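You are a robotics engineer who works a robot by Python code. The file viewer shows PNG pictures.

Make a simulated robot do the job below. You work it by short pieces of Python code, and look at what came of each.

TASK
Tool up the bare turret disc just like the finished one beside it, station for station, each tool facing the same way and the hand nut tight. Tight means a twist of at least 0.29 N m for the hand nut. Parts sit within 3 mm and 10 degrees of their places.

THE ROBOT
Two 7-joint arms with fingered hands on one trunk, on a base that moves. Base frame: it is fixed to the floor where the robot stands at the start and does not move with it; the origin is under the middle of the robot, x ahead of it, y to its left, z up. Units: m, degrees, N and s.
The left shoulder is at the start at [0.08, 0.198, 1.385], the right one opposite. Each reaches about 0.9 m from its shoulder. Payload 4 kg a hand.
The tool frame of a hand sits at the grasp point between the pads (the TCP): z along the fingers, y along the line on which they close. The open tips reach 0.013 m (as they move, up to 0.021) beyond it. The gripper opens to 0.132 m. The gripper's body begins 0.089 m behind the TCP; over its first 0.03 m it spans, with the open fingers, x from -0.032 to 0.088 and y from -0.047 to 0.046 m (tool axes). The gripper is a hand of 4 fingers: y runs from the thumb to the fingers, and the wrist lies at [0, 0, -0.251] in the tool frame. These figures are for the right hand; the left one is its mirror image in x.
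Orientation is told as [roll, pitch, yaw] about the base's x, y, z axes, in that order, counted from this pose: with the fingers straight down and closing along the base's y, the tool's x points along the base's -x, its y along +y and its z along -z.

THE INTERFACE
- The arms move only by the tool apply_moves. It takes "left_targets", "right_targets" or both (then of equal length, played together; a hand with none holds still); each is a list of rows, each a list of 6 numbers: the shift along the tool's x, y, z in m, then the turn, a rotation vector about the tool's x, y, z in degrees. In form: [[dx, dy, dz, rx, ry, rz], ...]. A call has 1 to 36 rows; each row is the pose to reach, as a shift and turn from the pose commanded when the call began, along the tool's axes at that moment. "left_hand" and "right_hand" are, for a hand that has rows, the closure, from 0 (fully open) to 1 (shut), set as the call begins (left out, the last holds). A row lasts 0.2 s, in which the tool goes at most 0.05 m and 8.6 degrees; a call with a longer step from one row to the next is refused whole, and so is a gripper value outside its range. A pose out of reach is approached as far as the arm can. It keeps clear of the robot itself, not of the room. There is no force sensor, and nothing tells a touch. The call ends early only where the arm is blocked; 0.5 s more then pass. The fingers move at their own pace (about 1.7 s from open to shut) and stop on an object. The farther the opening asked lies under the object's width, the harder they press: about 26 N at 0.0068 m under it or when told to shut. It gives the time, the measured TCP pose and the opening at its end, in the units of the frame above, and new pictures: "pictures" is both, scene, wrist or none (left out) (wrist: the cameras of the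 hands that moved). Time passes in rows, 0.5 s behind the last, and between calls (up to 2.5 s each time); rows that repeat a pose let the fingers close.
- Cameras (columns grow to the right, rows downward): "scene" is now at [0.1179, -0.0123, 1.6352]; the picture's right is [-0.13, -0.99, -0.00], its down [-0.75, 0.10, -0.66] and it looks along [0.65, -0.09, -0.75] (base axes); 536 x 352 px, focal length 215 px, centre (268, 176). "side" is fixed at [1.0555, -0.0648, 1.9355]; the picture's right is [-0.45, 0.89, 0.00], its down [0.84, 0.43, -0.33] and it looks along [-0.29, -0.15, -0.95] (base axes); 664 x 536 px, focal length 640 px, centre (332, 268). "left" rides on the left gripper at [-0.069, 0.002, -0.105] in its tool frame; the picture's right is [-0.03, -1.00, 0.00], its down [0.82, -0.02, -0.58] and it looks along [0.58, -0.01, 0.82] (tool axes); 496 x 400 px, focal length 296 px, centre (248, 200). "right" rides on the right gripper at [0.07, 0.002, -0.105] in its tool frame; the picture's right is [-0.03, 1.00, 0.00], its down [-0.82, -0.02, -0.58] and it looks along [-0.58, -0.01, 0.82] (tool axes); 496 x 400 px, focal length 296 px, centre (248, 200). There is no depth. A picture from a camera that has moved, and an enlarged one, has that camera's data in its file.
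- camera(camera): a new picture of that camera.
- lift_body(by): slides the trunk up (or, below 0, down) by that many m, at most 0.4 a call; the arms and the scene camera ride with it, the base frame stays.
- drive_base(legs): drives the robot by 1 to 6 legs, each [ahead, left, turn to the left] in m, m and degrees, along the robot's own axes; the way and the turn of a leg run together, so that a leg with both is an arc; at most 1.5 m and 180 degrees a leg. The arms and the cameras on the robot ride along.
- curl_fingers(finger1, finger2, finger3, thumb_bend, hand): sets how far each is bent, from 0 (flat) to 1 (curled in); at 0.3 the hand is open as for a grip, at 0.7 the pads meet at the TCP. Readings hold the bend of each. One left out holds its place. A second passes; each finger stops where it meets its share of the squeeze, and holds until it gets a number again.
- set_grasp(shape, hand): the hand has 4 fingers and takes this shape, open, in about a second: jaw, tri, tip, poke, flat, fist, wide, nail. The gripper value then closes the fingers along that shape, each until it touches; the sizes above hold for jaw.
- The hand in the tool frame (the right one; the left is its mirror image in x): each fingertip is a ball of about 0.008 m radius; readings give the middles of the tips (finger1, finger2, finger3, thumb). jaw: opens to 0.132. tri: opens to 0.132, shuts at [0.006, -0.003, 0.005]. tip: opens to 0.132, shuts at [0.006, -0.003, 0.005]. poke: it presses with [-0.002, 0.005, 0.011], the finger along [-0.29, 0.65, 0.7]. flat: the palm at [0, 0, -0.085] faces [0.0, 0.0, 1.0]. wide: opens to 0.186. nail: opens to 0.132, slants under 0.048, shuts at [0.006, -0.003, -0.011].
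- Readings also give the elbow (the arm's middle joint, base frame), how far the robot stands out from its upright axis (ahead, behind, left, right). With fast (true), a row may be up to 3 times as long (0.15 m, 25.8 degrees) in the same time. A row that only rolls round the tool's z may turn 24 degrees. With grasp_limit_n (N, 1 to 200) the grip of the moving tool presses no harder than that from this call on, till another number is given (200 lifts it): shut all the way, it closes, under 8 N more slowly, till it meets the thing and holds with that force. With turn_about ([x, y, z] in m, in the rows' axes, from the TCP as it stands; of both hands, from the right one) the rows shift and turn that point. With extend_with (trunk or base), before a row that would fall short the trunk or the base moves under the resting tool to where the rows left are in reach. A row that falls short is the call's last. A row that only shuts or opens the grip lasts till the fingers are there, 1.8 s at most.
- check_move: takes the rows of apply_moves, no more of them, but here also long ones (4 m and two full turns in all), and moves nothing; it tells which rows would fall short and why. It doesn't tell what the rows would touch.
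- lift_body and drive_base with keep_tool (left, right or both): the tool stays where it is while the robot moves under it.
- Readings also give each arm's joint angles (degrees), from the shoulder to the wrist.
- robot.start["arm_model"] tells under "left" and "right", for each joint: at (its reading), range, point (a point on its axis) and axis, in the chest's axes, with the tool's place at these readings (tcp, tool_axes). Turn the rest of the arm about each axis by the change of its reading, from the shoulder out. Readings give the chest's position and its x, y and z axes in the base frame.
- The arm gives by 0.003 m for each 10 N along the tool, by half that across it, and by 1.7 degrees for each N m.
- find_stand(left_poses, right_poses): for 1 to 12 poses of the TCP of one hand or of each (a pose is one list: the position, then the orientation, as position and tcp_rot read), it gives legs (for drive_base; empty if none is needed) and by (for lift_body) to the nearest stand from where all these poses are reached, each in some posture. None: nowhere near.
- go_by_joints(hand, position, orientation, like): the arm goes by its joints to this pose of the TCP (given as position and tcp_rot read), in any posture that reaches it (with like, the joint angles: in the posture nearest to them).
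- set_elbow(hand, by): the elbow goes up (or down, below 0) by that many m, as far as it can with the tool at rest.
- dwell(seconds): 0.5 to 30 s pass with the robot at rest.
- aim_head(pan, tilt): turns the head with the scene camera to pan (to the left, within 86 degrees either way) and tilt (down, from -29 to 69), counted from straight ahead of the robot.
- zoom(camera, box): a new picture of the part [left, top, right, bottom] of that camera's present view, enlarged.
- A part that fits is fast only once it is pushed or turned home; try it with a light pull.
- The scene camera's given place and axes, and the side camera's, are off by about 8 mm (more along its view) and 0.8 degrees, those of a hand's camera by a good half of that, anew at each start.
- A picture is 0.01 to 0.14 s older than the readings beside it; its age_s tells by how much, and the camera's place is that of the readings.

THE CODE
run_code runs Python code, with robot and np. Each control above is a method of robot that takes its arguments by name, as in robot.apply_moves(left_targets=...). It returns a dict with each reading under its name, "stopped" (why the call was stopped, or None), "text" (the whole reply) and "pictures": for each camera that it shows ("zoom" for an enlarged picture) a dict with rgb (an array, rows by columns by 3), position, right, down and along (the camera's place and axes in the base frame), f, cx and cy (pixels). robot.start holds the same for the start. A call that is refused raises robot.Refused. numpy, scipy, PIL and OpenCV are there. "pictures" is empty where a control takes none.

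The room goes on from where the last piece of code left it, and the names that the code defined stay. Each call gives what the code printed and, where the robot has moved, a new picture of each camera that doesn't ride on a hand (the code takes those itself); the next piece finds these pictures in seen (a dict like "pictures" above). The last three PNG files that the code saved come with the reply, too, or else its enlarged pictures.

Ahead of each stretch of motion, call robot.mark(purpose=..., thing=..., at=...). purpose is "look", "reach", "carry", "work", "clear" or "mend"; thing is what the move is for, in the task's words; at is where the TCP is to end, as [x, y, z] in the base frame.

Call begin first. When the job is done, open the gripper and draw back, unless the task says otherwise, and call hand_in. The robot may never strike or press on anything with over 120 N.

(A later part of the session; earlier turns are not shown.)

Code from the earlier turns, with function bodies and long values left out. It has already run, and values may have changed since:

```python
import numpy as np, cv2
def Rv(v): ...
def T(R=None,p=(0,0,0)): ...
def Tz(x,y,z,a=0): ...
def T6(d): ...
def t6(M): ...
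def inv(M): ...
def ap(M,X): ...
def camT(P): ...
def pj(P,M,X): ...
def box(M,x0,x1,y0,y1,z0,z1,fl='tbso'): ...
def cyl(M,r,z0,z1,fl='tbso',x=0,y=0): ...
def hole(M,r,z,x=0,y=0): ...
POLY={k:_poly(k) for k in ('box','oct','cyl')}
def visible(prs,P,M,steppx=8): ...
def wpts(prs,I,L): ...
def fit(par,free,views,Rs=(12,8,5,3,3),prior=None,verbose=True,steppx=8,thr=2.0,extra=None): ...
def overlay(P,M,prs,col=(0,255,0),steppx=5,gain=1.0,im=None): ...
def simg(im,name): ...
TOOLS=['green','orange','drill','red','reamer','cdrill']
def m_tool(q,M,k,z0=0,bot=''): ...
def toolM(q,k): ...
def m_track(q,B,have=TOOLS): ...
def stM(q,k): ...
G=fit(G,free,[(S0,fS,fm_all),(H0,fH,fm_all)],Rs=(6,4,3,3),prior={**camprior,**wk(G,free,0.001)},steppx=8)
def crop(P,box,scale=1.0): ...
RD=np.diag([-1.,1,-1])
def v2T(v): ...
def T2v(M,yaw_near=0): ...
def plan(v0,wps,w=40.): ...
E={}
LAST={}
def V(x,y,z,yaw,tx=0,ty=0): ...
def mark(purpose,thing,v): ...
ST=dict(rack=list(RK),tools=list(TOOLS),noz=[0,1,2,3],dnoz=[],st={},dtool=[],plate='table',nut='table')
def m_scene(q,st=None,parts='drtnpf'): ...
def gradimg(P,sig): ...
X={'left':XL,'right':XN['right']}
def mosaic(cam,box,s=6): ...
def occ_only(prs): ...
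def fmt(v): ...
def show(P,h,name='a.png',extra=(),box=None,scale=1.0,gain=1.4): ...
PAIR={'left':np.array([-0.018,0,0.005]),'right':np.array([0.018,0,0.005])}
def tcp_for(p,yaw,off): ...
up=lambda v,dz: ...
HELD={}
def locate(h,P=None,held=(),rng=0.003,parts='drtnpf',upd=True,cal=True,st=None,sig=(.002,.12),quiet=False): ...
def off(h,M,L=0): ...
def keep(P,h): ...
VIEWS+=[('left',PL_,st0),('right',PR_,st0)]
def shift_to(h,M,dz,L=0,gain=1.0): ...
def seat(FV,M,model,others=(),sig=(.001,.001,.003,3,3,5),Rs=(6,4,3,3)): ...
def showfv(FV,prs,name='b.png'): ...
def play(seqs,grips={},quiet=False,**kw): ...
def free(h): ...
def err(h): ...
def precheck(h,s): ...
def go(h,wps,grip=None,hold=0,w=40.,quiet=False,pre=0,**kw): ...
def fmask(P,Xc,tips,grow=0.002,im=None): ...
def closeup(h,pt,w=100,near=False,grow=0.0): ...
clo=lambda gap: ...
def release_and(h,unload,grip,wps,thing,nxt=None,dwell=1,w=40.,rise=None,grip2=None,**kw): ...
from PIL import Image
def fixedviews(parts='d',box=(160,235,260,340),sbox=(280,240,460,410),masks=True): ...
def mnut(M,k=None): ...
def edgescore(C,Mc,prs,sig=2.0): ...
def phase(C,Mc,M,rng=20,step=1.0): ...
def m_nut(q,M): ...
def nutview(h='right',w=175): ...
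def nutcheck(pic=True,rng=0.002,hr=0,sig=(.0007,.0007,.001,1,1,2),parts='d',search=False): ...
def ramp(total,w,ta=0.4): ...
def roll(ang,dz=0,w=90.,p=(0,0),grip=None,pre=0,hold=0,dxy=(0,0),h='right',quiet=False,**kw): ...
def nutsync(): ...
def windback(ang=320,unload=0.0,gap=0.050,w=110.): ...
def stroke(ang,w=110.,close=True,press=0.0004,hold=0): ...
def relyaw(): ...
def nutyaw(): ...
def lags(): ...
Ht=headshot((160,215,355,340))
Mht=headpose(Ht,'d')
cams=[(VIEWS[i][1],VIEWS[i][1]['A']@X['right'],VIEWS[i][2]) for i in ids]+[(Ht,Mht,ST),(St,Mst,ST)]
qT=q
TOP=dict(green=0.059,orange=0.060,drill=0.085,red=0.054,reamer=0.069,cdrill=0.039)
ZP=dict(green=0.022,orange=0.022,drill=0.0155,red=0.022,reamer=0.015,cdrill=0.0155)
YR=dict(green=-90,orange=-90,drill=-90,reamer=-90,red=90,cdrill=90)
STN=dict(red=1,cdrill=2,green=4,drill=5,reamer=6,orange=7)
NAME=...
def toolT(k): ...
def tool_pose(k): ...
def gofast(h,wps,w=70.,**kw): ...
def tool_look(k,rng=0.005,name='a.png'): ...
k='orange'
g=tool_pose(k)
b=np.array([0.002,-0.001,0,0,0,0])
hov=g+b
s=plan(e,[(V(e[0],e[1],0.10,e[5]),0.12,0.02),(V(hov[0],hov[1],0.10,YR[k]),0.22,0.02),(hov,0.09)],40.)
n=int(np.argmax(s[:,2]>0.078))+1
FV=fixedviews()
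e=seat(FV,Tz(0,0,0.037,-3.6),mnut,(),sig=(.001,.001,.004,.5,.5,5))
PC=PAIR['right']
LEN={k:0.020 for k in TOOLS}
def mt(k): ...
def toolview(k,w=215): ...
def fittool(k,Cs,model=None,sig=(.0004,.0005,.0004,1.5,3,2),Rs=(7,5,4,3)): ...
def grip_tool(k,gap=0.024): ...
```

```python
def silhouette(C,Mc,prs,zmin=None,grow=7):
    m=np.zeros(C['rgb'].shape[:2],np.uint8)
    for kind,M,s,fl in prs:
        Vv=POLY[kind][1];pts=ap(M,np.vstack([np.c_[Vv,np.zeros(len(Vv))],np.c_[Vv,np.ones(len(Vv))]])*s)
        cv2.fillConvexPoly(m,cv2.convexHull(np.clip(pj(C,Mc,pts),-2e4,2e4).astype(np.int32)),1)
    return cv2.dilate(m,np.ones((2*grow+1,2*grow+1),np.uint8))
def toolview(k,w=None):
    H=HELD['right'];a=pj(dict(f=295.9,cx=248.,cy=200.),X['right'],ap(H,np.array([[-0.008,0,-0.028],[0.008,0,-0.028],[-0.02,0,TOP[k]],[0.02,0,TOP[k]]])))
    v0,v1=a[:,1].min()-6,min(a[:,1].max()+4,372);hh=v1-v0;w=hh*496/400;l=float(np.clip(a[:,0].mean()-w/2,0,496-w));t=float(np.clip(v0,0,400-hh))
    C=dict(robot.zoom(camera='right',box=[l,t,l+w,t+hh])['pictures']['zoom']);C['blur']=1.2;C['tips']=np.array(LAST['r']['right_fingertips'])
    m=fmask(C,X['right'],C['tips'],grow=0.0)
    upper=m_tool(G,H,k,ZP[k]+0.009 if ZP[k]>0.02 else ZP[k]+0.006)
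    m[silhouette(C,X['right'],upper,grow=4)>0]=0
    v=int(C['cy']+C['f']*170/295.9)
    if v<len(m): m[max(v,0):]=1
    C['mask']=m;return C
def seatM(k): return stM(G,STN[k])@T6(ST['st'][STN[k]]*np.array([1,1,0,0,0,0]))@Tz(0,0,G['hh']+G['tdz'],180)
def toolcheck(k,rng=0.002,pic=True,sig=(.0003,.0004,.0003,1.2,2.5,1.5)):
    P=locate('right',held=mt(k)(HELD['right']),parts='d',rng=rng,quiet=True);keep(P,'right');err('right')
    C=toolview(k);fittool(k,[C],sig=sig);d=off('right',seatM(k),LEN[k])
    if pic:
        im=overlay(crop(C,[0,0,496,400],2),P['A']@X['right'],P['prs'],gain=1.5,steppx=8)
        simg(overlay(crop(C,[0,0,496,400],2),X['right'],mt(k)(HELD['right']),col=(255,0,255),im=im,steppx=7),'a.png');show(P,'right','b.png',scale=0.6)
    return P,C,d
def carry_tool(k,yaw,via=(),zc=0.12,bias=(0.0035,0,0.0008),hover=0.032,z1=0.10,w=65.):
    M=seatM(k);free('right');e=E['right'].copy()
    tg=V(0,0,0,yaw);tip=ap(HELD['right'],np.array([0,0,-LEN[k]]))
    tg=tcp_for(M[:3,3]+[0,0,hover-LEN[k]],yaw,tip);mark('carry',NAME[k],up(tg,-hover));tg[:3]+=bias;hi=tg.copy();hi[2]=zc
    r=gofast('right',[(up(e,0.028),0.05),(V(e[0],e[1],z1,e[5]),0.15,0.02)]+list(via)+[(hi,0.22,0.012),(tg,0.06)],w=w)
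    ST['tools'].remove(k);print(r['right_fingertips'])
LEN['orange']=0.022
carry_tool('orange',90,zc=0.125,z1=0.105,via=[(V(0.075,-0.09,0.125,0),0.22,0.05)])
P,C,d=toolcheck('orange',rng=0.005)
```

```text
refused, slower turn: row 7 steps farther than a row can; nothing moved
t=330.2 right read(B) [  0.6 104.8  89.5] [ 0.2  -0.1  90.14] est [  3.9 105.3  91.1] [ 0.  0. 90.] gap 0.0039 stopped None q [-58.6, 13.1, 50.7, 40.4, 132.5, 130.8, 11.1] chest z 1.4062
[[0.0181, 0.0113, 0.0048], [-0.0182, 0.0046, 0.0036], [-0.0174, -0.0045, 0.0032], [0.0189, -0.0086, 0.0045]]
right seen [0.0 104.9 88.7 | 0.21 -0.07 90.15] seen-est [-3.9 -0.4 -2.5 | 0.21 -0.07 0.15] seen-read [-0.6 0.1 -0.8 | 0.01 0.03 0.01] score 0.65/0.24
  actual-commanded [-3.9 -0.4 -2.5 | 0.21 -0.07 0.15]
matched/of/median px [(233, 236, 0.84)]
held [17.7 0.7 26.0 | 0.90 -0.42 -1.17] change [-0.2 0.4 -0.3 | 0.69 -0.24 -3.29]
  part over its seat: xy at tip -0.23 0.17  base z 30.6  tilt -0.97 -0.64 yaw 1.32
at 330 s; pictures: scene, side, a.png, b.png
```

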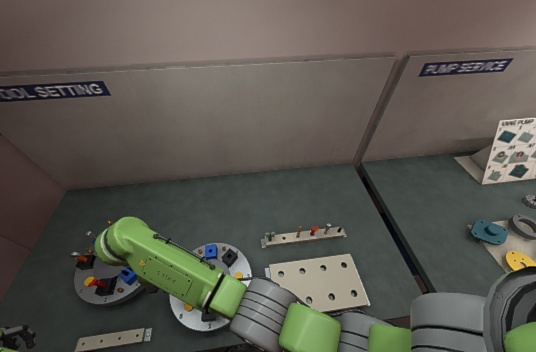

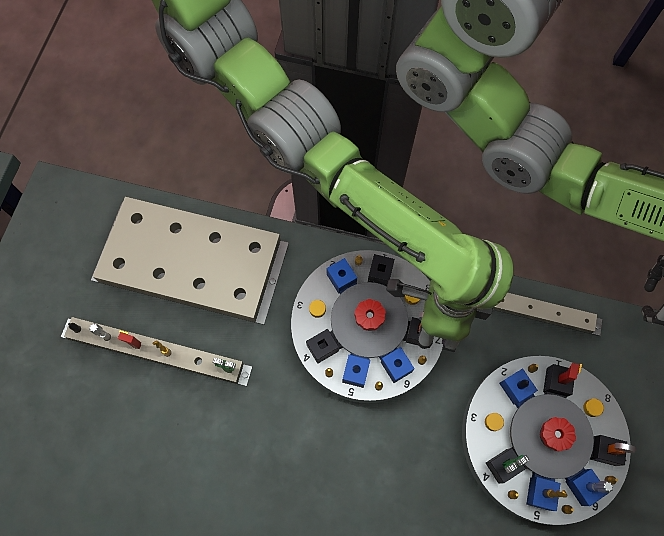

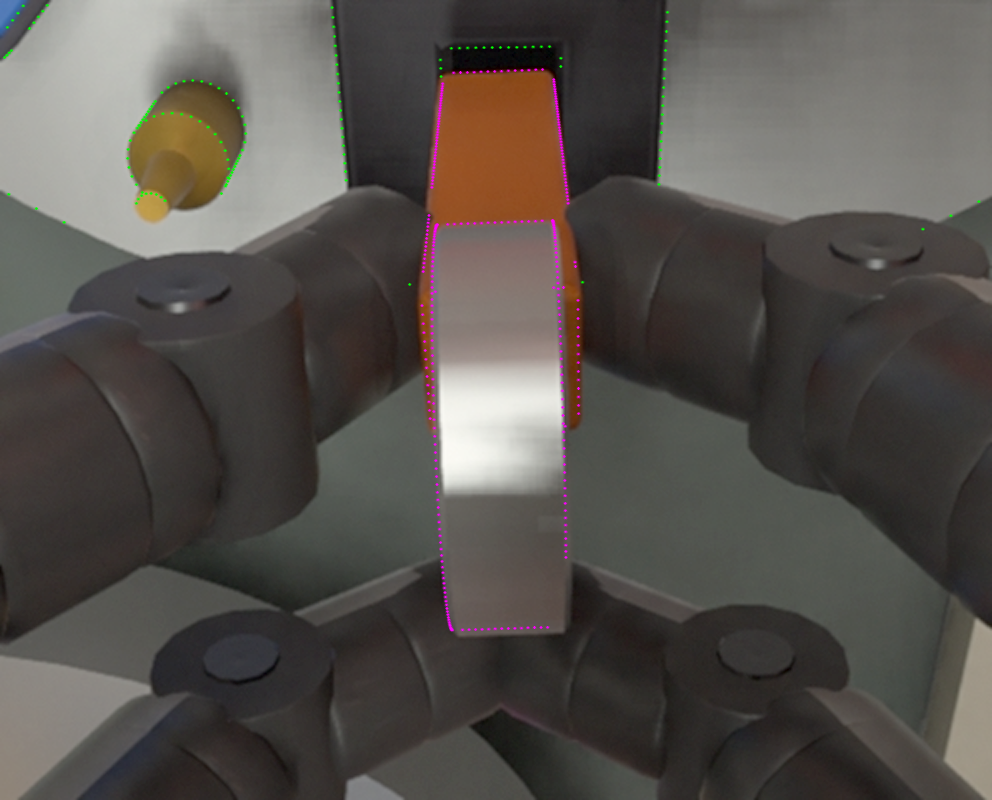

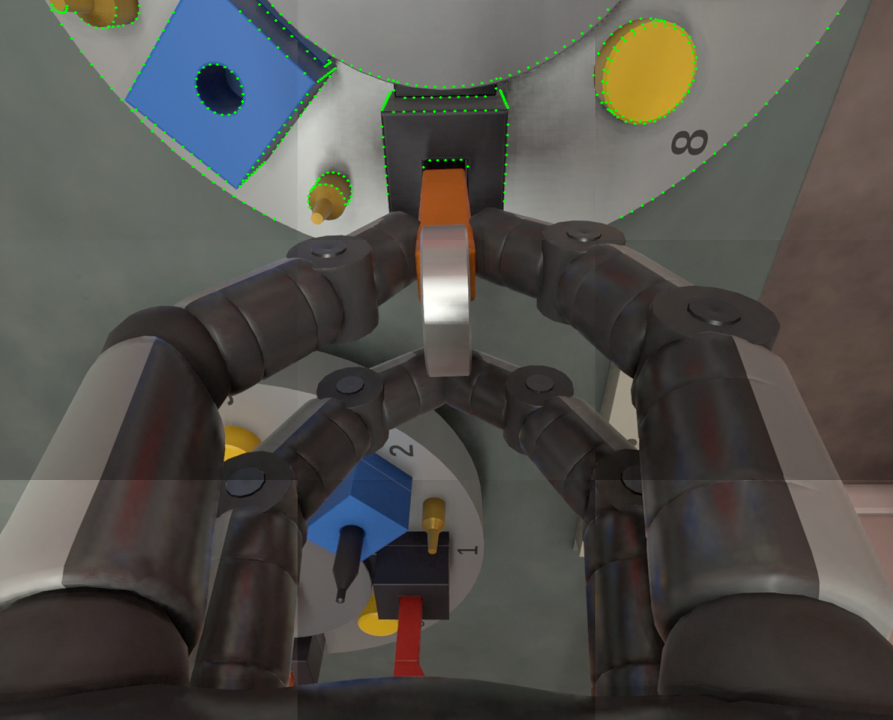

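```python
def seat_tool(k,z1=0.016,over=0.0022):
    M=seatM(k);c=v2T(E['right'])@HELD['right'];z0=c[2,3]-M[2,3];L=LEN[k]
    r=go('right',[(shift_to('right',M,min(z0-0.002,L+0.002),L),0.012),(shift_to('right',M,z1,L-0.003),0.018)],quiet=True)
    P,C,d=toolcheck(k)
    c=v2T(E['right'])@HELD['right']
    if c[2,3]-M[2,3]<z1+0.0018 and abs(c[0,2])<0.07 and abs(c[1,2])<0.07:
        r=go('right',[(shift_to('right',M,-over,0.008),0.02)],quiet=True)
        P,C,d=toolcheck(k,rng=0.003,sig=(.0003,.0004,.001,1.2,2.5,1.5));print(r['right_fingertips']);return True
    return False
seat_tool('orange')
```

```text
right seen [-0.1 104.7 75.3 | 0.21 0.06 90.13] seen-est [-0.4 -0.1 1.2 | 0.00 0.13 -0.02] seen-read [0.6 1.3 0.5 | 0.01 0.06 -0.01] score 0.67/0.41
  actual-commanded [-4.3 -0.4 -1.3 | 0.21 0.06 0.13]
matched/of/median px [(245, 253, 0.75)]
held [18.4 0.6 25.8 | 0.98 0.45 -1.36] change [0.4 -0.0 -0.2 | 0.08 0.86 -0.18]
  part over its seat: xy at tip -0.37 -1.07  base z 17.4  tilt -0.93 0.22 yaw 1.49
right seen [0.4 105.7 57.8 | 0.20 -0.03 90.10] seen-est [-0.1 0.0 2.1 | -0.01 -0.08 -0.03] seen-read [0.8 0.3 -0.1 | -0.00 0.07 -0.04] score 0.65/0.32
  actual-commanded [-4.4 -0.3 0.8 | 0.20 -0.03 0.10]
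matched/of/median px [(205, 251, 0.86)]
held [18.6 0.8 24.4 | 0.73 0.26 -1.04] change [0.2 0.1 -1.5 | -0.25 -0.19 0.31]
  part over its seat: xy at tip -0.07 -0.12  base z 1.3  tilt -0.76 0.05 yaw 1.14
[[0.0181, 0.0113, 0.0048], [-0.0182, 0.0046, 0.0036], [-0.0174, -0.0045, 0.0032], [0.0189, -0.0086, 0.0045]]
at 334 s; pictures: scene, side, a.png, b.png
```

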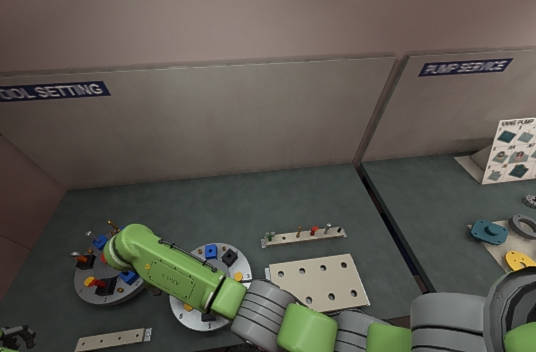

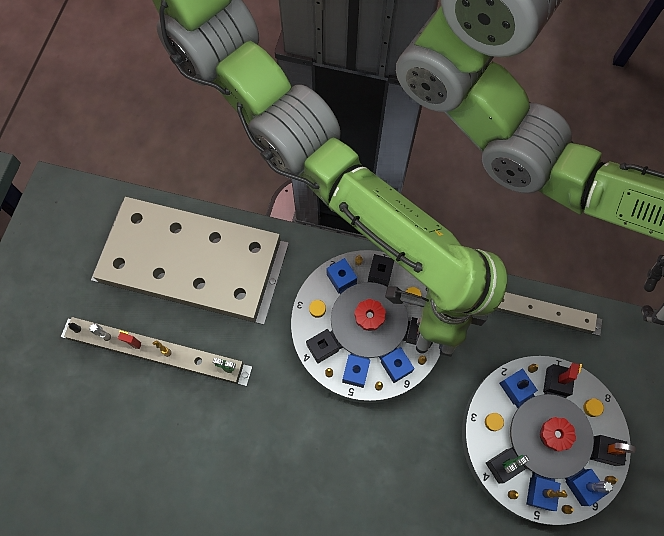

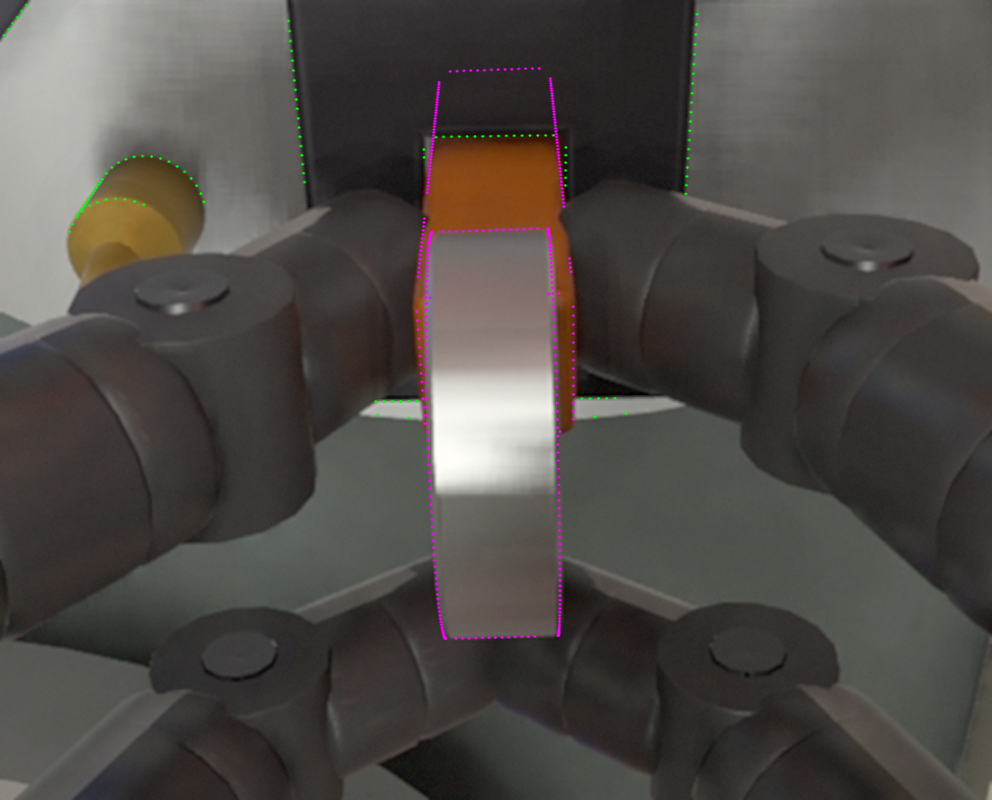

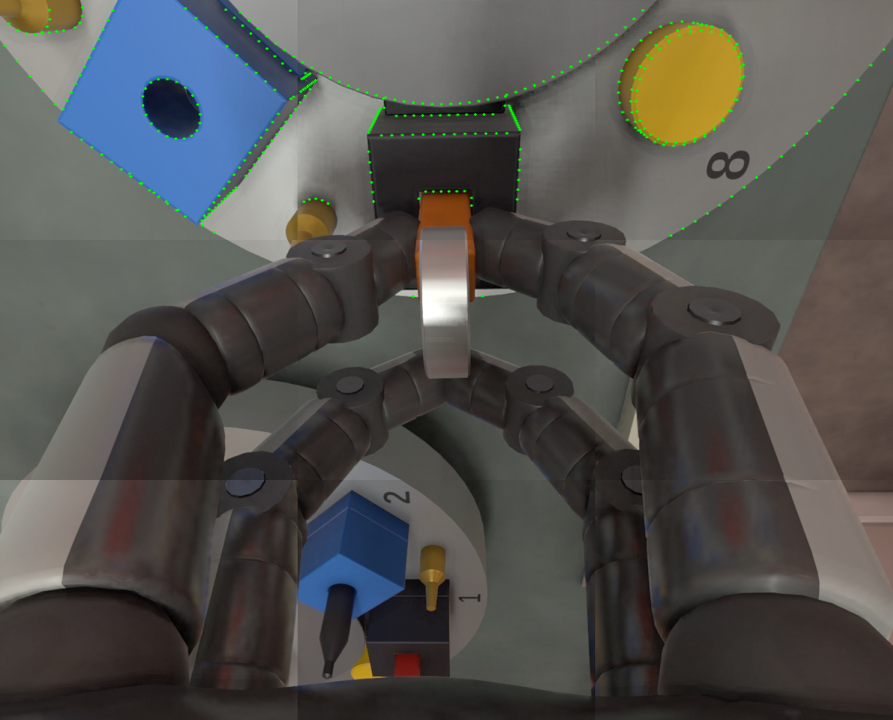

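```python
def verify_tool(k,FV=None,pic=True):
    FV=FV or fixedviews();st=dict(ST,dtool=[s for s in ST['dtool'] if s!=STN[k]])
    e=seat(FV,seatM(k),lambda M:m_tool(G,M,k,-G['tdz']+0.001),m_scene(G,st,'d'),sig=(.001,.001,.003,2,2,4))
    if pic: showfv(FV,m_scene(G,parts='d'))
    return e
def fetch_tool(k,prev,unload=0.002,zc=0.12,via=(),b=(0,-0.0015),gap=0.026,z1=None):
    ST['dtool'].append(STN[prev]);g=tool_pose(k);hov=g.copy();hov[:2]+=b;hov[2]=G['tk'][2]+TOP[k]+0.014
    z1=z1 or G['hh']+G['tdz']+TOP[prev]+0.035
    r=release_and('right',unload,clo(gap),lambda v:[(V(v[0],v[1],z1,v[5]),0.14,0.012)]+list(via)+[(V(hov[0],hov[1],max(0.095,hov[2]+0.025),YR[k]),0.23,0.02),(hov,0.10)],NAME[prev],('reach',NAME[k],g),dwell=2,rise=0.010,w=42.)
    P=tool_look(k);print('to grasp',fmt(E['right']-tool_pose(k)))
    return verify_tool(prev)
fetch_tool('reamer','orange')
```

```text
t=340.9 right read(B) [ 127.7 -449.8   48.3] [ -0.1    0.3  -89.76] est [ 130.  -448.8   49.5] [  0.   0. -90.] gap 0.027 stopped None q [16.6, 2.4, 25.5, 86.4, 116.0, 152.5, 99.5] chest z 1.4054
right seen [130.5 -447.0 48.7 | -0.08 0.33 -89.87] seen-est [0.5 1.8 -0.7 | -0.08 0.33 0.13] seen-read [2.7 2.8 0.5 | 0.03 0.03 -0.10] score 0.67/0.25
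  actual-commanded [0.5 1.8 -0.7 | -0.08 0.33 0.13]
matched/of/median px [(110, 150, 0.43), (121, 171, 0.35)]
  tool in rack [0.1 -0.0 -0.1 | 0.29 0.93 -0.00]
to grasp [0.6 0.6 62.4 | -0.08 0.33 0.13]
matched/of/median px [(1179, 1191, 0.32)]
matched/of/median px [(1959, 1992, 0.26)]
matched/of/median px [(123, 126, 0.43), (230, 232, 0.38)]
  off its seat by [0.5 -0.3 -0.4 | -0.23 0.25 1.01]
at 341 s; pictures: scene, side, a.png, c.png, b.png
```

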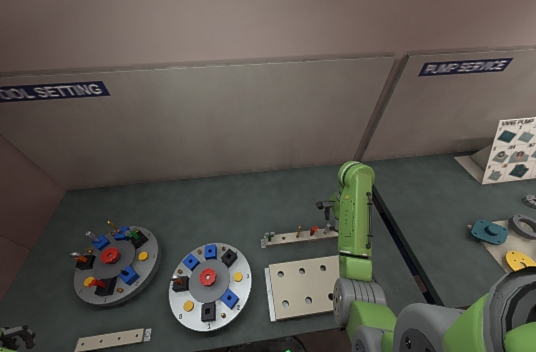

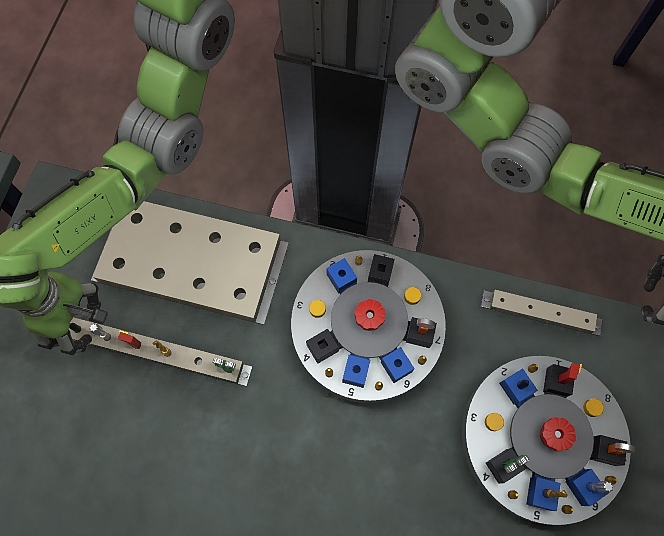

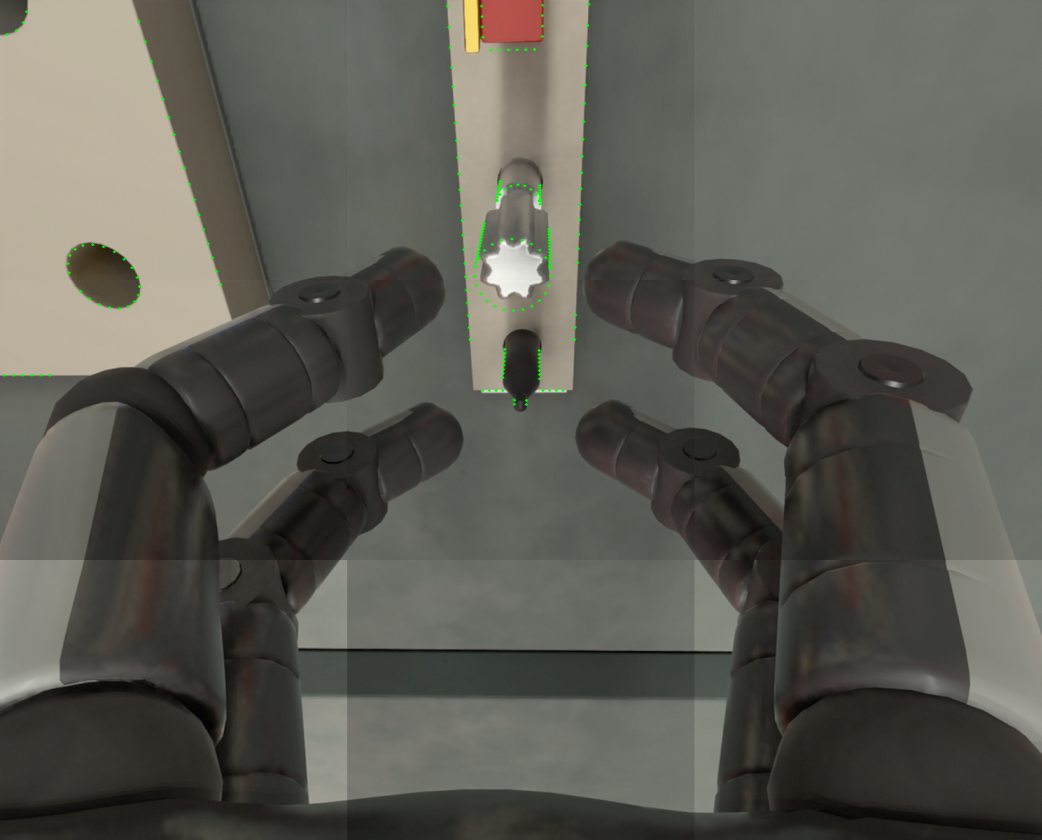

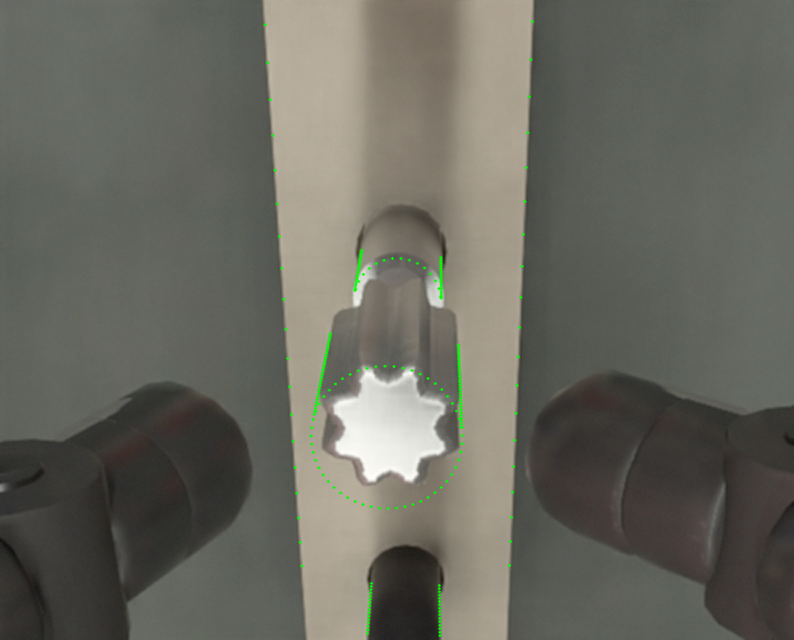

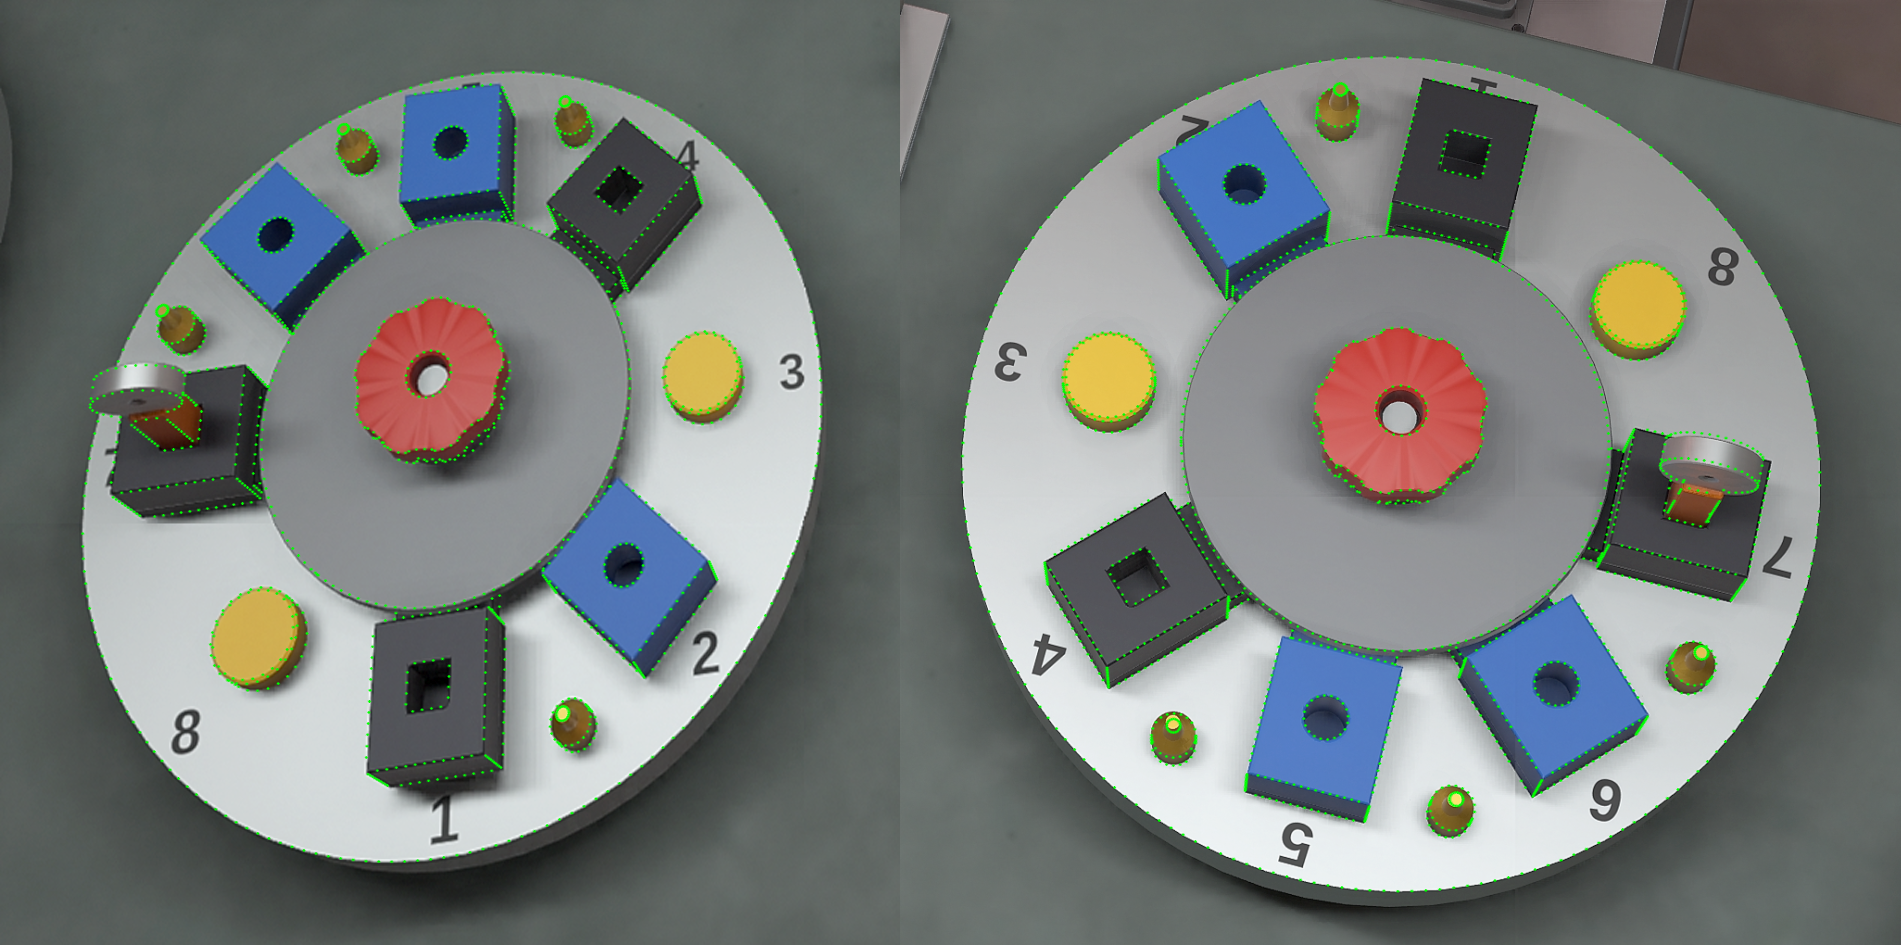

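```python
def setstar(a1=4.,a2=16.,rt=0.76):
    ang=np.radians(np.concatenate([np.array([-a1,a1,a2,45-a2])+22.5+45*i for i in range(8)]));rr=np.tile([1,1,rt,rt],8)
    Vv=np.c_[rr*np.cos(ang),rr*np.sin(ang)]
    POLY['star']=(np.array([np.linalg.solve(np.array([Vv[i],Vv[(i+1)%32]]),np.ones(2)) for i in range(32)]),Vv)
setstar()
_m_tool=m_tool;G['rstar']=np.array([0.0068,0.068]);G['rhole']=0.0066
def m_tool(q,M,k,z0=0,bot=''):
    if k=='reamer':
        a=q['reamer'];s=q['rstar']
        return [cyl(M,q['tr'],z0,a[0],'tso'+bot),cyl(M,0.004,a[0],a[1],'o'),cyl(M,0.0070,a[1],s[1]-0.002,'o'),('star',M@T(None,(0,0,s[1]-0.001)),np.array([s[0],s[0],0.001]),'t')]
    return _m_tool(q,M,k,z0,bot)
def m_track(q,B,have=TOOLS):
    p=[box(B@Tz(*q['tk']),*q['tkb'],-0.022,0,'tso')]
    for k in TOOLS:
        if k not in have or k in ('drill','reamer','cdrill'): p.append(hole(B@toolM(q,k),q['rhole'],1e-4))
    for k in have: p+=m_tool(q,B@toolM(q,k)@T6(q.get('d_'+k,np.zeros(6))),k)
    return p
P=VIEWS[-1][1];Mc=P['A']@X['right'];Cr=closeup('right',ap(inv(P['A'])@toolM(G,'reamer'),np.array([0,0,0.03])),w=150)
St=mosaic('side',[50,300,270,400]);St['mask']=St['seam'];Mst=inv(Tz(*G['D']))@camT(St)@T6(G['dS'])
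G['d_reamer']=np.zeros(6)
q0=dict(G,c=np.zeros(6));vs=[(Cr,lambda q:Mc@T6(q['c']),lambda q:m_scene(q,ST,'t')),(P,lambda q:Mc@T6(q['c']),lambda q:m_scene(q,ST,'tr'))]
for j in (1,2): vs.append((cams[j][0],(lambda j:lambda q:cams[j][1]@T6(qT['c%d'%j]))(j),(lambda j:lambda q:m_scene(q,cams[j][2],'t'))(j)))
vs+=[(Ht,lambda q:Mht@T6(qT['c4']),lambda q:m_scene(q,cams[4][2] if False else dict(ST,tools=TOOLS),'t')),(St,lambda q:Mst,lambda q:m_scene(q,ST,'t'))]
q=fit(q0,['c','rstar','rhole','reamer','d_reamer','tkb'],vs,Rs=(8,5,4,3),steppx=5,prior={'c':(np.zeros(6),[.001]*3+[.05]*3),'rstar':(G['rstar'],.001),'rhole':(G['rhole'],.001),'reamer':(G['reamer'],.001),'d_reamer':(np.zeros(6),[.0002,.0002,.00001,.3,.3,5]),'tkb':(G['tkb'],.001)})
simg(overlay(crop(Cr,[0,0,496,400],2.2),Mc@T6(q['c']),m_scene(q,ST,'t'),gain=1.3,steppx=7),'a.png');qR=q
```

```text
matched/of/median px [(194, 200, 0.31), (368, 384, 0.33), (275, 312, 0.44), (323, 345, 0.62), (519, 526, 0.41), (799, 852, 0.27)]
   c [ 0.      0.0003  0.0002  0.0551 -0.034   0.0237] +- [0.0001 0.0001 0.0001 0.0329 0.0252 0.0201]
   rstar [0.0063 0.068 ] +- [0.     0.0001]
   rhole 0.00678 +- [0.]
   reamer [0.0228 0.038  0.0675 0.0079] +- [0.0001 0.001  0.001  0.001 ]
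   d_reamer [-0.0001 -0.      0.     -0.045  -0.0859 -0.1599] +- [0.0001 0.     0.     0.039  0.0683 0.2574]
   tkb [-0.018   0.018  -0.2934  0.0181] +- [0.     0.     0.0001 0.0001]
at 341 s; pictures: a.png
```

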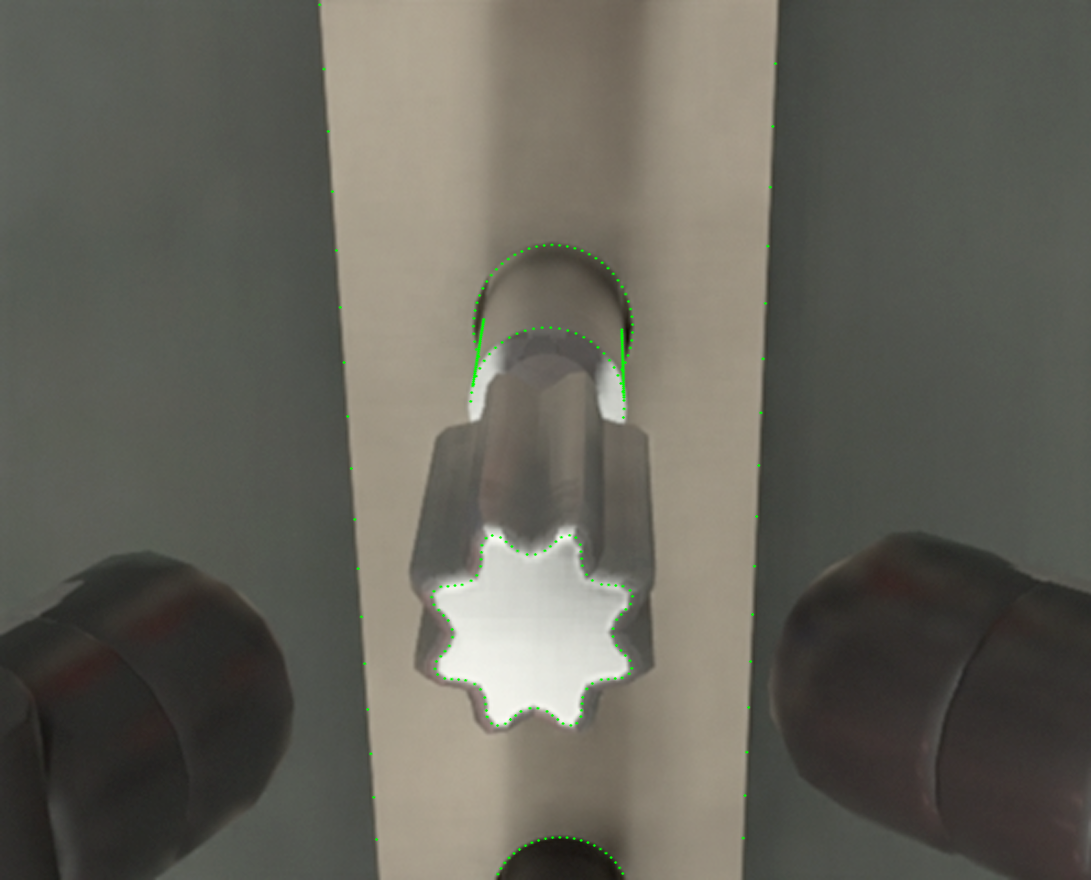

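```python
for kk in ['rstar','rhole','reamer','d_reamer','tkb']: G[kk]=qR[kk]
E['right']=T2v(Mc@T6(qR['c'])@inv(X['right']),-90)
def grip_tool(k,gap=None):
    g=tool_pose(k);g[3:]=E['right'][3:];e=E['right']
    assert np.abs(e[:2]-g[:2]).max()<0.006
    r=go('right',[(up(g,max(e[2]-g[2]-0.012,0.012)),0.04),(up(g,0.006),0.07),(up(g,0.0005),0.03)],grip=clo(gap) if gap else None,quiet=True)
    P=locate('right',parts='tr',rng=0.002,quiet=True);keep(P,'right');d=E['right']-up(g,0.0005);print('to grasp',fmt(d))
    t=E['right'].copy();t[:3]-=0.7*d[:3]
    r=go('right',[(t,0.01)] if np.abs(d[:3]).max()>0.0007 else [],grip=1.0,hold=4,quiet=True);print(r['right_fingertips'],r['right_finger_gap'])
    P=locate('right',parts='tr',rng=0.002,quiet=True);keep(P,'right');err('right')
    HELD['right']=inv(P['A'])@toolT(k);print('held',fmt(t6(HELD['right']@T(RD))))
    C=toolview(k);fittool(k,[C],lambda M:m_tool(G,M,k),sig=(.0004,.0005,.0002,1.5,2,4))
    simg(overlay(crop(C,[0,0,496,400],1.8),X['right'],m_tool(G,HELD['right'],k),gain=1.4,steppx=7),'a.png');show(P,'right','b.png',scale=0.7)
grip_tool('reamer')
```

```text
right seen [130.6 -447.8 -12.7 | -0.20 0.26 -89.70] seen-est [0.7 -0.7 0.3 | -0.18 -0.09 0.21] seen-read [2.8 2.3 -0.3 | -0.09 -0.04 0.06] score 0.63/0.35
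to grasp [0.7 -0.7 0.3 | -0.18 -0.09 0.21]
[[0.0177, 0.0095, 0.0041], [-0.0175, 0.0038, 0.0046], [-0.0185, -0.0048, 0.0041], [0.0179, -0.0112, 0.0049]] 0.006
right seen [130.4 -448.1 -13.0 | -0.19 0.29 -89.85] seen-est [-0.2 -0.3 -0.3 | 0.01 0.03 -0.15] seen-read [2.6 2.3 -0.4 | 0.01 0.09 -0.09] score 0.68/0.31
  actual-commanded [0.6 0.6 -0.8 | -0.19 0.29 0.15]
held [19.0 -0.3 20.4 | -0.25 0.10 0.31]
matched/of/median px [(91, 104, 1.16)]
held [18.6 -1.5 20.4 | 0.38 0.05 -2.56] change [-0.3 -0.9 -0.0 | 0.62 -0.05 -2.87]
at 345 s; pictures: scene, side, a.png, b.png
```

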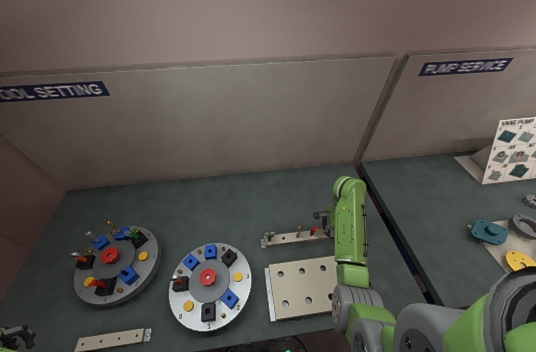

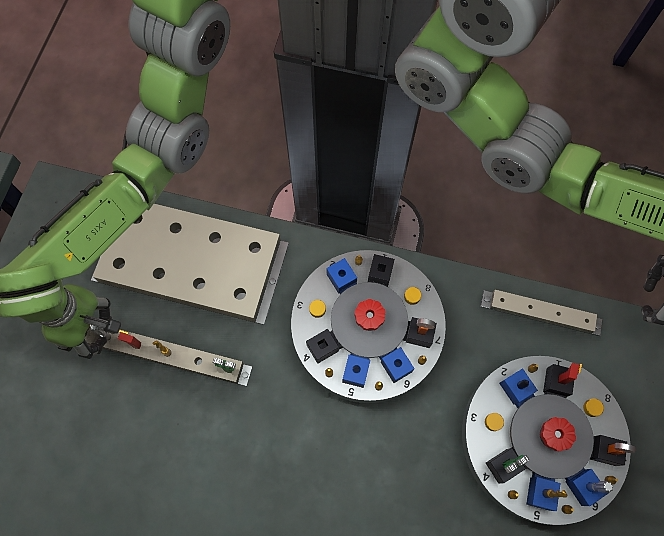

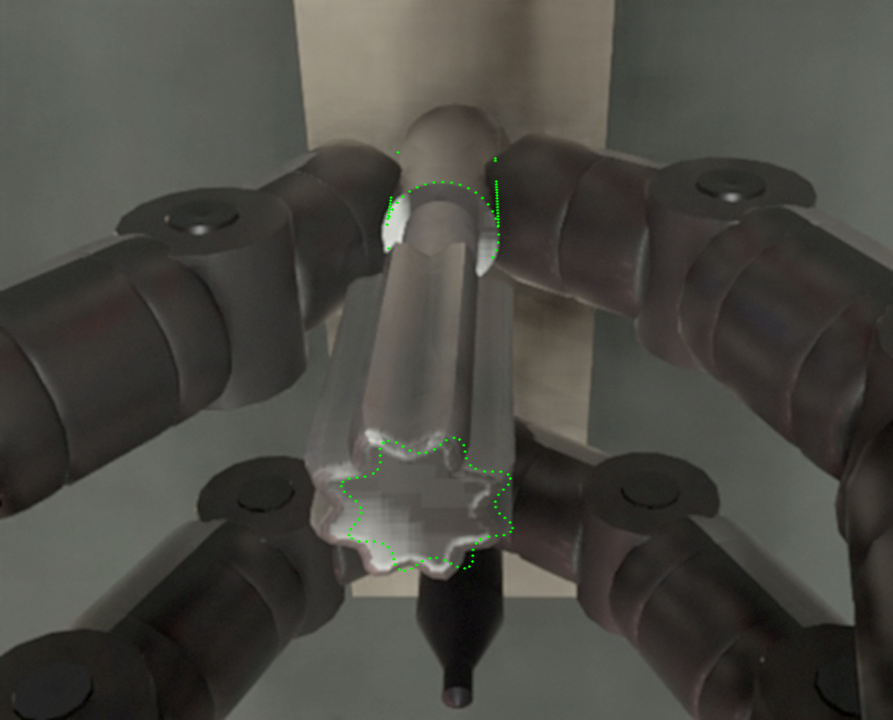

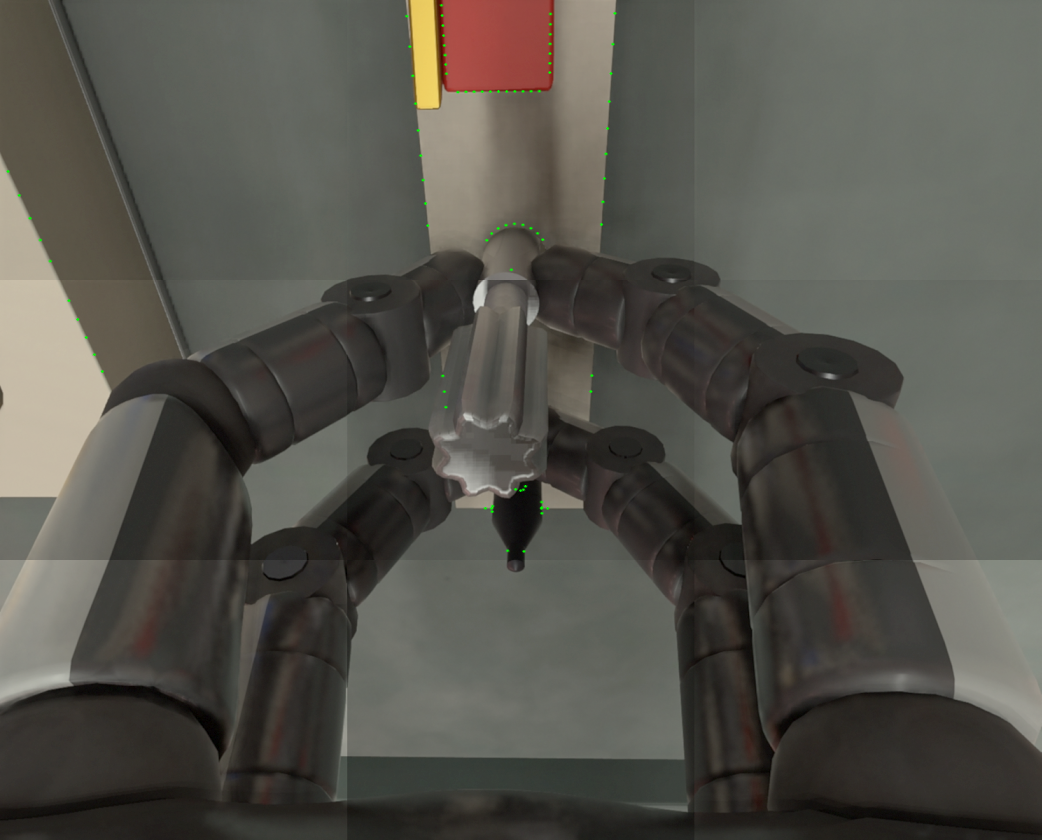

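```python
G['rstar2']=np.array([0.0079,0.0660])
def m_tool(q,M,k,z0=0,bot=''):
    if k=='reamer':
        a=q['reamer'];s=q['rstar'];s2=q['rstar2']
        return [cyl(M,q['tr'],z0,a[0],'tso'+bot),cyl(M,0.004,a[0],a[1],'o'),cyl(M,0.0068,a[1],s2[1]-0.001,'o'),cyl(M,0.0054,a[1],s[1]-0.0002,'o'),('star',M@T(None,(0,0,s[1]-0.001)),np.array([s[0],s[0],0.001]),'t'),('star',M@T(None,(0,0,s2[1]-0.001)),np.array([s2[0],s2[0],0.001]),'t')]
    return _m_tool(q,M,k,z0,bot)
Mcr=Mc@T6(qR['c'])
q=fit(dict(G),['rstar2'],[(Cr,lambda q:Mcr,lambda q:m_scene(q,dict(ST,tools=['reamer']),'t'))],Rs=(4,3,3),steppx=3,prior={'rstar2':(G['rstar2'],.001)});G['rstar2']=q['rstar2']
def piv(e,H0): return T(None,PC+e[:3])@T(Rv(e[3:]))@T(None,-PC)@H0
def score_many(C,Mc,prs0,Ds,sig=1.6):
    """edge score of the model moved by each of the rigid motions Ds"""
    I,L,uv,n=visible(prs0,C,Mc,4);Xp=wpts(prs0,I,L);gx,gy=gradimg(C,sig);out=[]
    U=np.stack([pj(C,Mc,ap(D,Xp)) for D in Ds]).astype(np.float32)-0.5
    for i in range(0,len(U),4000):
        u=U[i:i+4000];a=cv2.remap(gx,u[...,0],u[...,1],cv2.INTER_LINEAR);b=cv2.remap(gy,u[...,0],u[...,1],cv2.INTER_LINEAR)
        out.append(np.sqrt(np.minimum(np.linalg.norm(a*n[None,:,0,None]+b*n[None,:,1,None],axis=2),8)).mean(1))
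    return np.concatenate(out)
def coarsetool(k,C,model=None,rx=4,ry=4,rz=(0,),dy=(-0.0008,0,0.0008),step=0.33):
    model=model or mt(k);H0=HELD['right'];es=[np.array([0,y,0,a,b,c]) for y in dy for a in np.arange(-rx,rx+.01,step) for b in np.arange(-ry,ry+.01,step) for c in rz]
    ax=H0[:3,2];p=ap(H0,np.array([0,0,ZP[k]]))
    Ds=[T(None,PC+e[:3])@T(Rv([e[3],e[4],0]))@T(None,-PC)@T(None,p)@T(Rv(ax*e[5]))@T(None,-p) for e in es]
    s=score_many(C,X['right'],model(H0),Ds);i=int(np.argmax(s));print('  coarse',fmt(es[i]),'%.2f/%.2f'%(s[i],np.median(s)));HELD['right']=Ds[i]@H0
Pg=VIEWS[-1][1];HELD['right']=inv(Pg['A'])@toolT('reamer')
C=toolview('reamer');mm=lambda M:m_tool(G,M,'reamer')
coarsetool('reamer',C,mm,rz=(-8,-4,0,4,8));C=toolview('reamer');fittool('reamer',[C],mm,sig=(.0004,.0005,.0002,1.5,2,4),Rs=(4,3,3))
simg(overlay(crop(C,[0,0,496,400],2.2),X['right'],m_tool(G,HELD['right'],'reamer'),gain=1.4,steppx=7),'a.png')
```

```text
matched/of/median px [(361, 423, 0.39)]
   rstar2 [0.0079 0.0657] +- [0.0001 0.0001]
  coarse [0.0 -0.8 0.0 | -1.03 0.95 0.00] 2.48/2.03
matched/of/median px [(154, 178, 0.97)]
held [19.1 -0.9 20.5 | -1.22 0.92 1.73] change [-0.1 -0.1 0.1 | 0.06 -0.12 1.42]
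at 345 s; pictures: a.png
```

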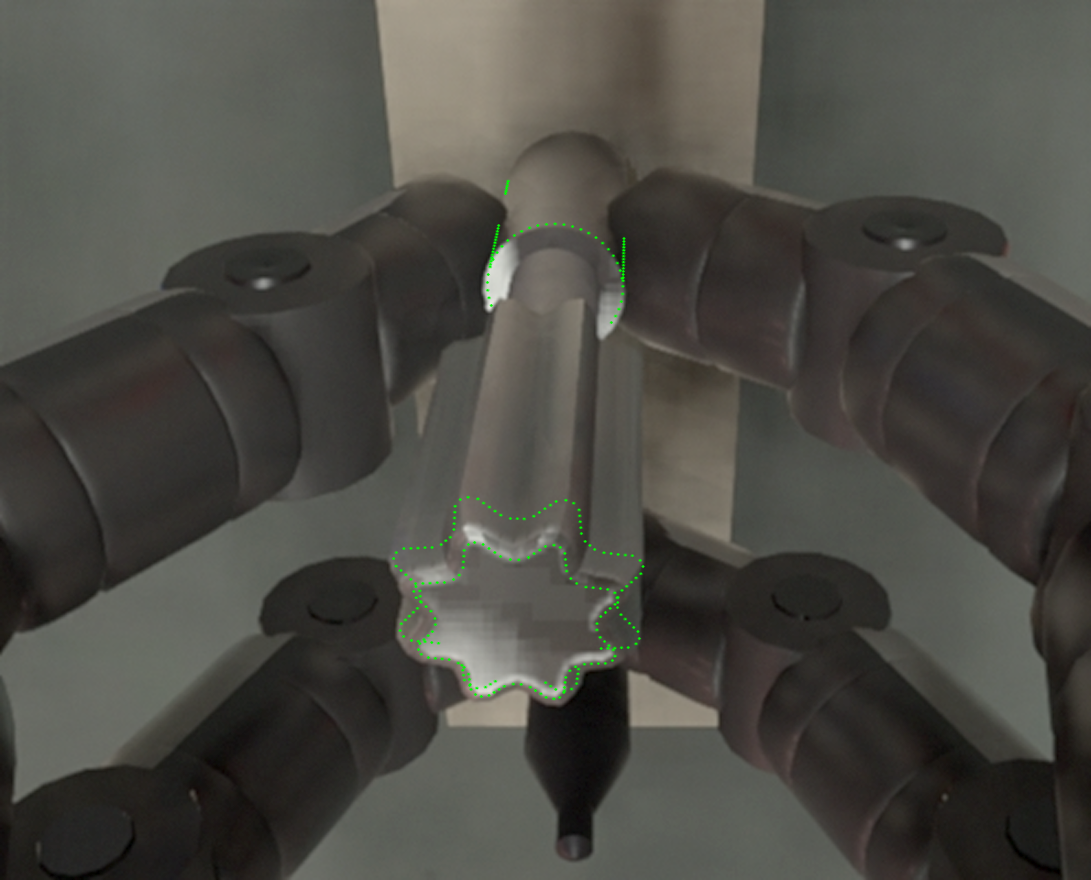

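```python
for kk in TOOLS: LEN[kk]=0.022
def gofast(h,wps,w=42.,**kw): return go(h,wps,w=42.,**kw)
def toolcheck(k,rng=0.002,pic=True,sig=(.0003,.0004,.00015,1.2,2.0,1.5),search=0,inside=False):
    M=seatM(k)
    P=locate('right',held=mt(k)(HELD['right']),parts='d',rng=rng,quiet=True);keep(P,'right');err('right')
    Hb=inv(P['A'])@stM(G,STN[k]);blk=[box(Hb,G['hx0'],G['hx1'],-G['hw'],G['hw'],0,G['hh'],'o')]
    model=lambda H: mt(k)(H)+blk
    C=toolview(k)
    if search: coarsetool(k,C,model,rx=search,ry=search,dy=(-0.0005,0,0.0005));C=toolview(k)
    fittool(k,[C],model,sig=sig,Rs=(4,3,3) if k=='reamer' or search else (7,5,4,3));d=off('right',M,LEN[k])
    if pic:
        im=overlay(crop(C,[0,0,496,400],2),P['A']@X['right'],P['prs'],gain=1.5,steppx=8)
        simg(overlay(crop(C,[0,0,496,400],2),X['right'],model(HELD['right']),col=(255,0,255),im=im,steppx=7),'a.png');show(P,'right','b.png',scale=0.6)
    return P,C,d
carry_tool('reamer',45,zc=0.118,z1=0.112,bias=(0.004,0,0.0015),hover=0.030)
P,C,d=toolcheck('reamer',rng=0.005,search=3)
```

```text
t=350.7 right read(B) [75.6 76.6 83.7] [-0.28  0.28 44.94] est [79.5 76.  84. ] [ 0.  0. 45.] gap 0.0059 stopped None q [-49.9, 23.9, 32.5, 48.8, 130.8, 133.4, 45.9] chest z 1.4069
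[[0.0177, 0.0095, 0.0041], [-0.0175, 0.0038, 0.0046], [-0.0185, -0.0048, 0.0041], [0.019, -0.011, 0.0039]]
right seen [74.7 76.9 83.2 | -0.11 0.03 45.04] seen-est [-4.8 0.9 -0.8 | -0.11 0.03 0.04] seen-read [-0.9 0.3 -0.5 | 0.17 -0.25 0.11] score 0.65/0.24
  actual-commanded [-4.8 0.9 -0.8 | -0.11 0.03 0.04]
  coarse [0.0 0.0 0.0 | 0.63 -0.36 0.00] 2.46/1.94
matched/of/median px [(173, 219, 1.09)]
held [19.2 -1.1 20.4 | -0.67 0.85 2.33] change [0.1 -0.0 -0.0 | -0.07 0.30 0.60]
  part over its seat: xy at tip -0.68 0.46  base z 30.8  tilt 1.10 0.22 yaw -2.29
at 351 s; pictures: scene, side, a.png, b.png
```

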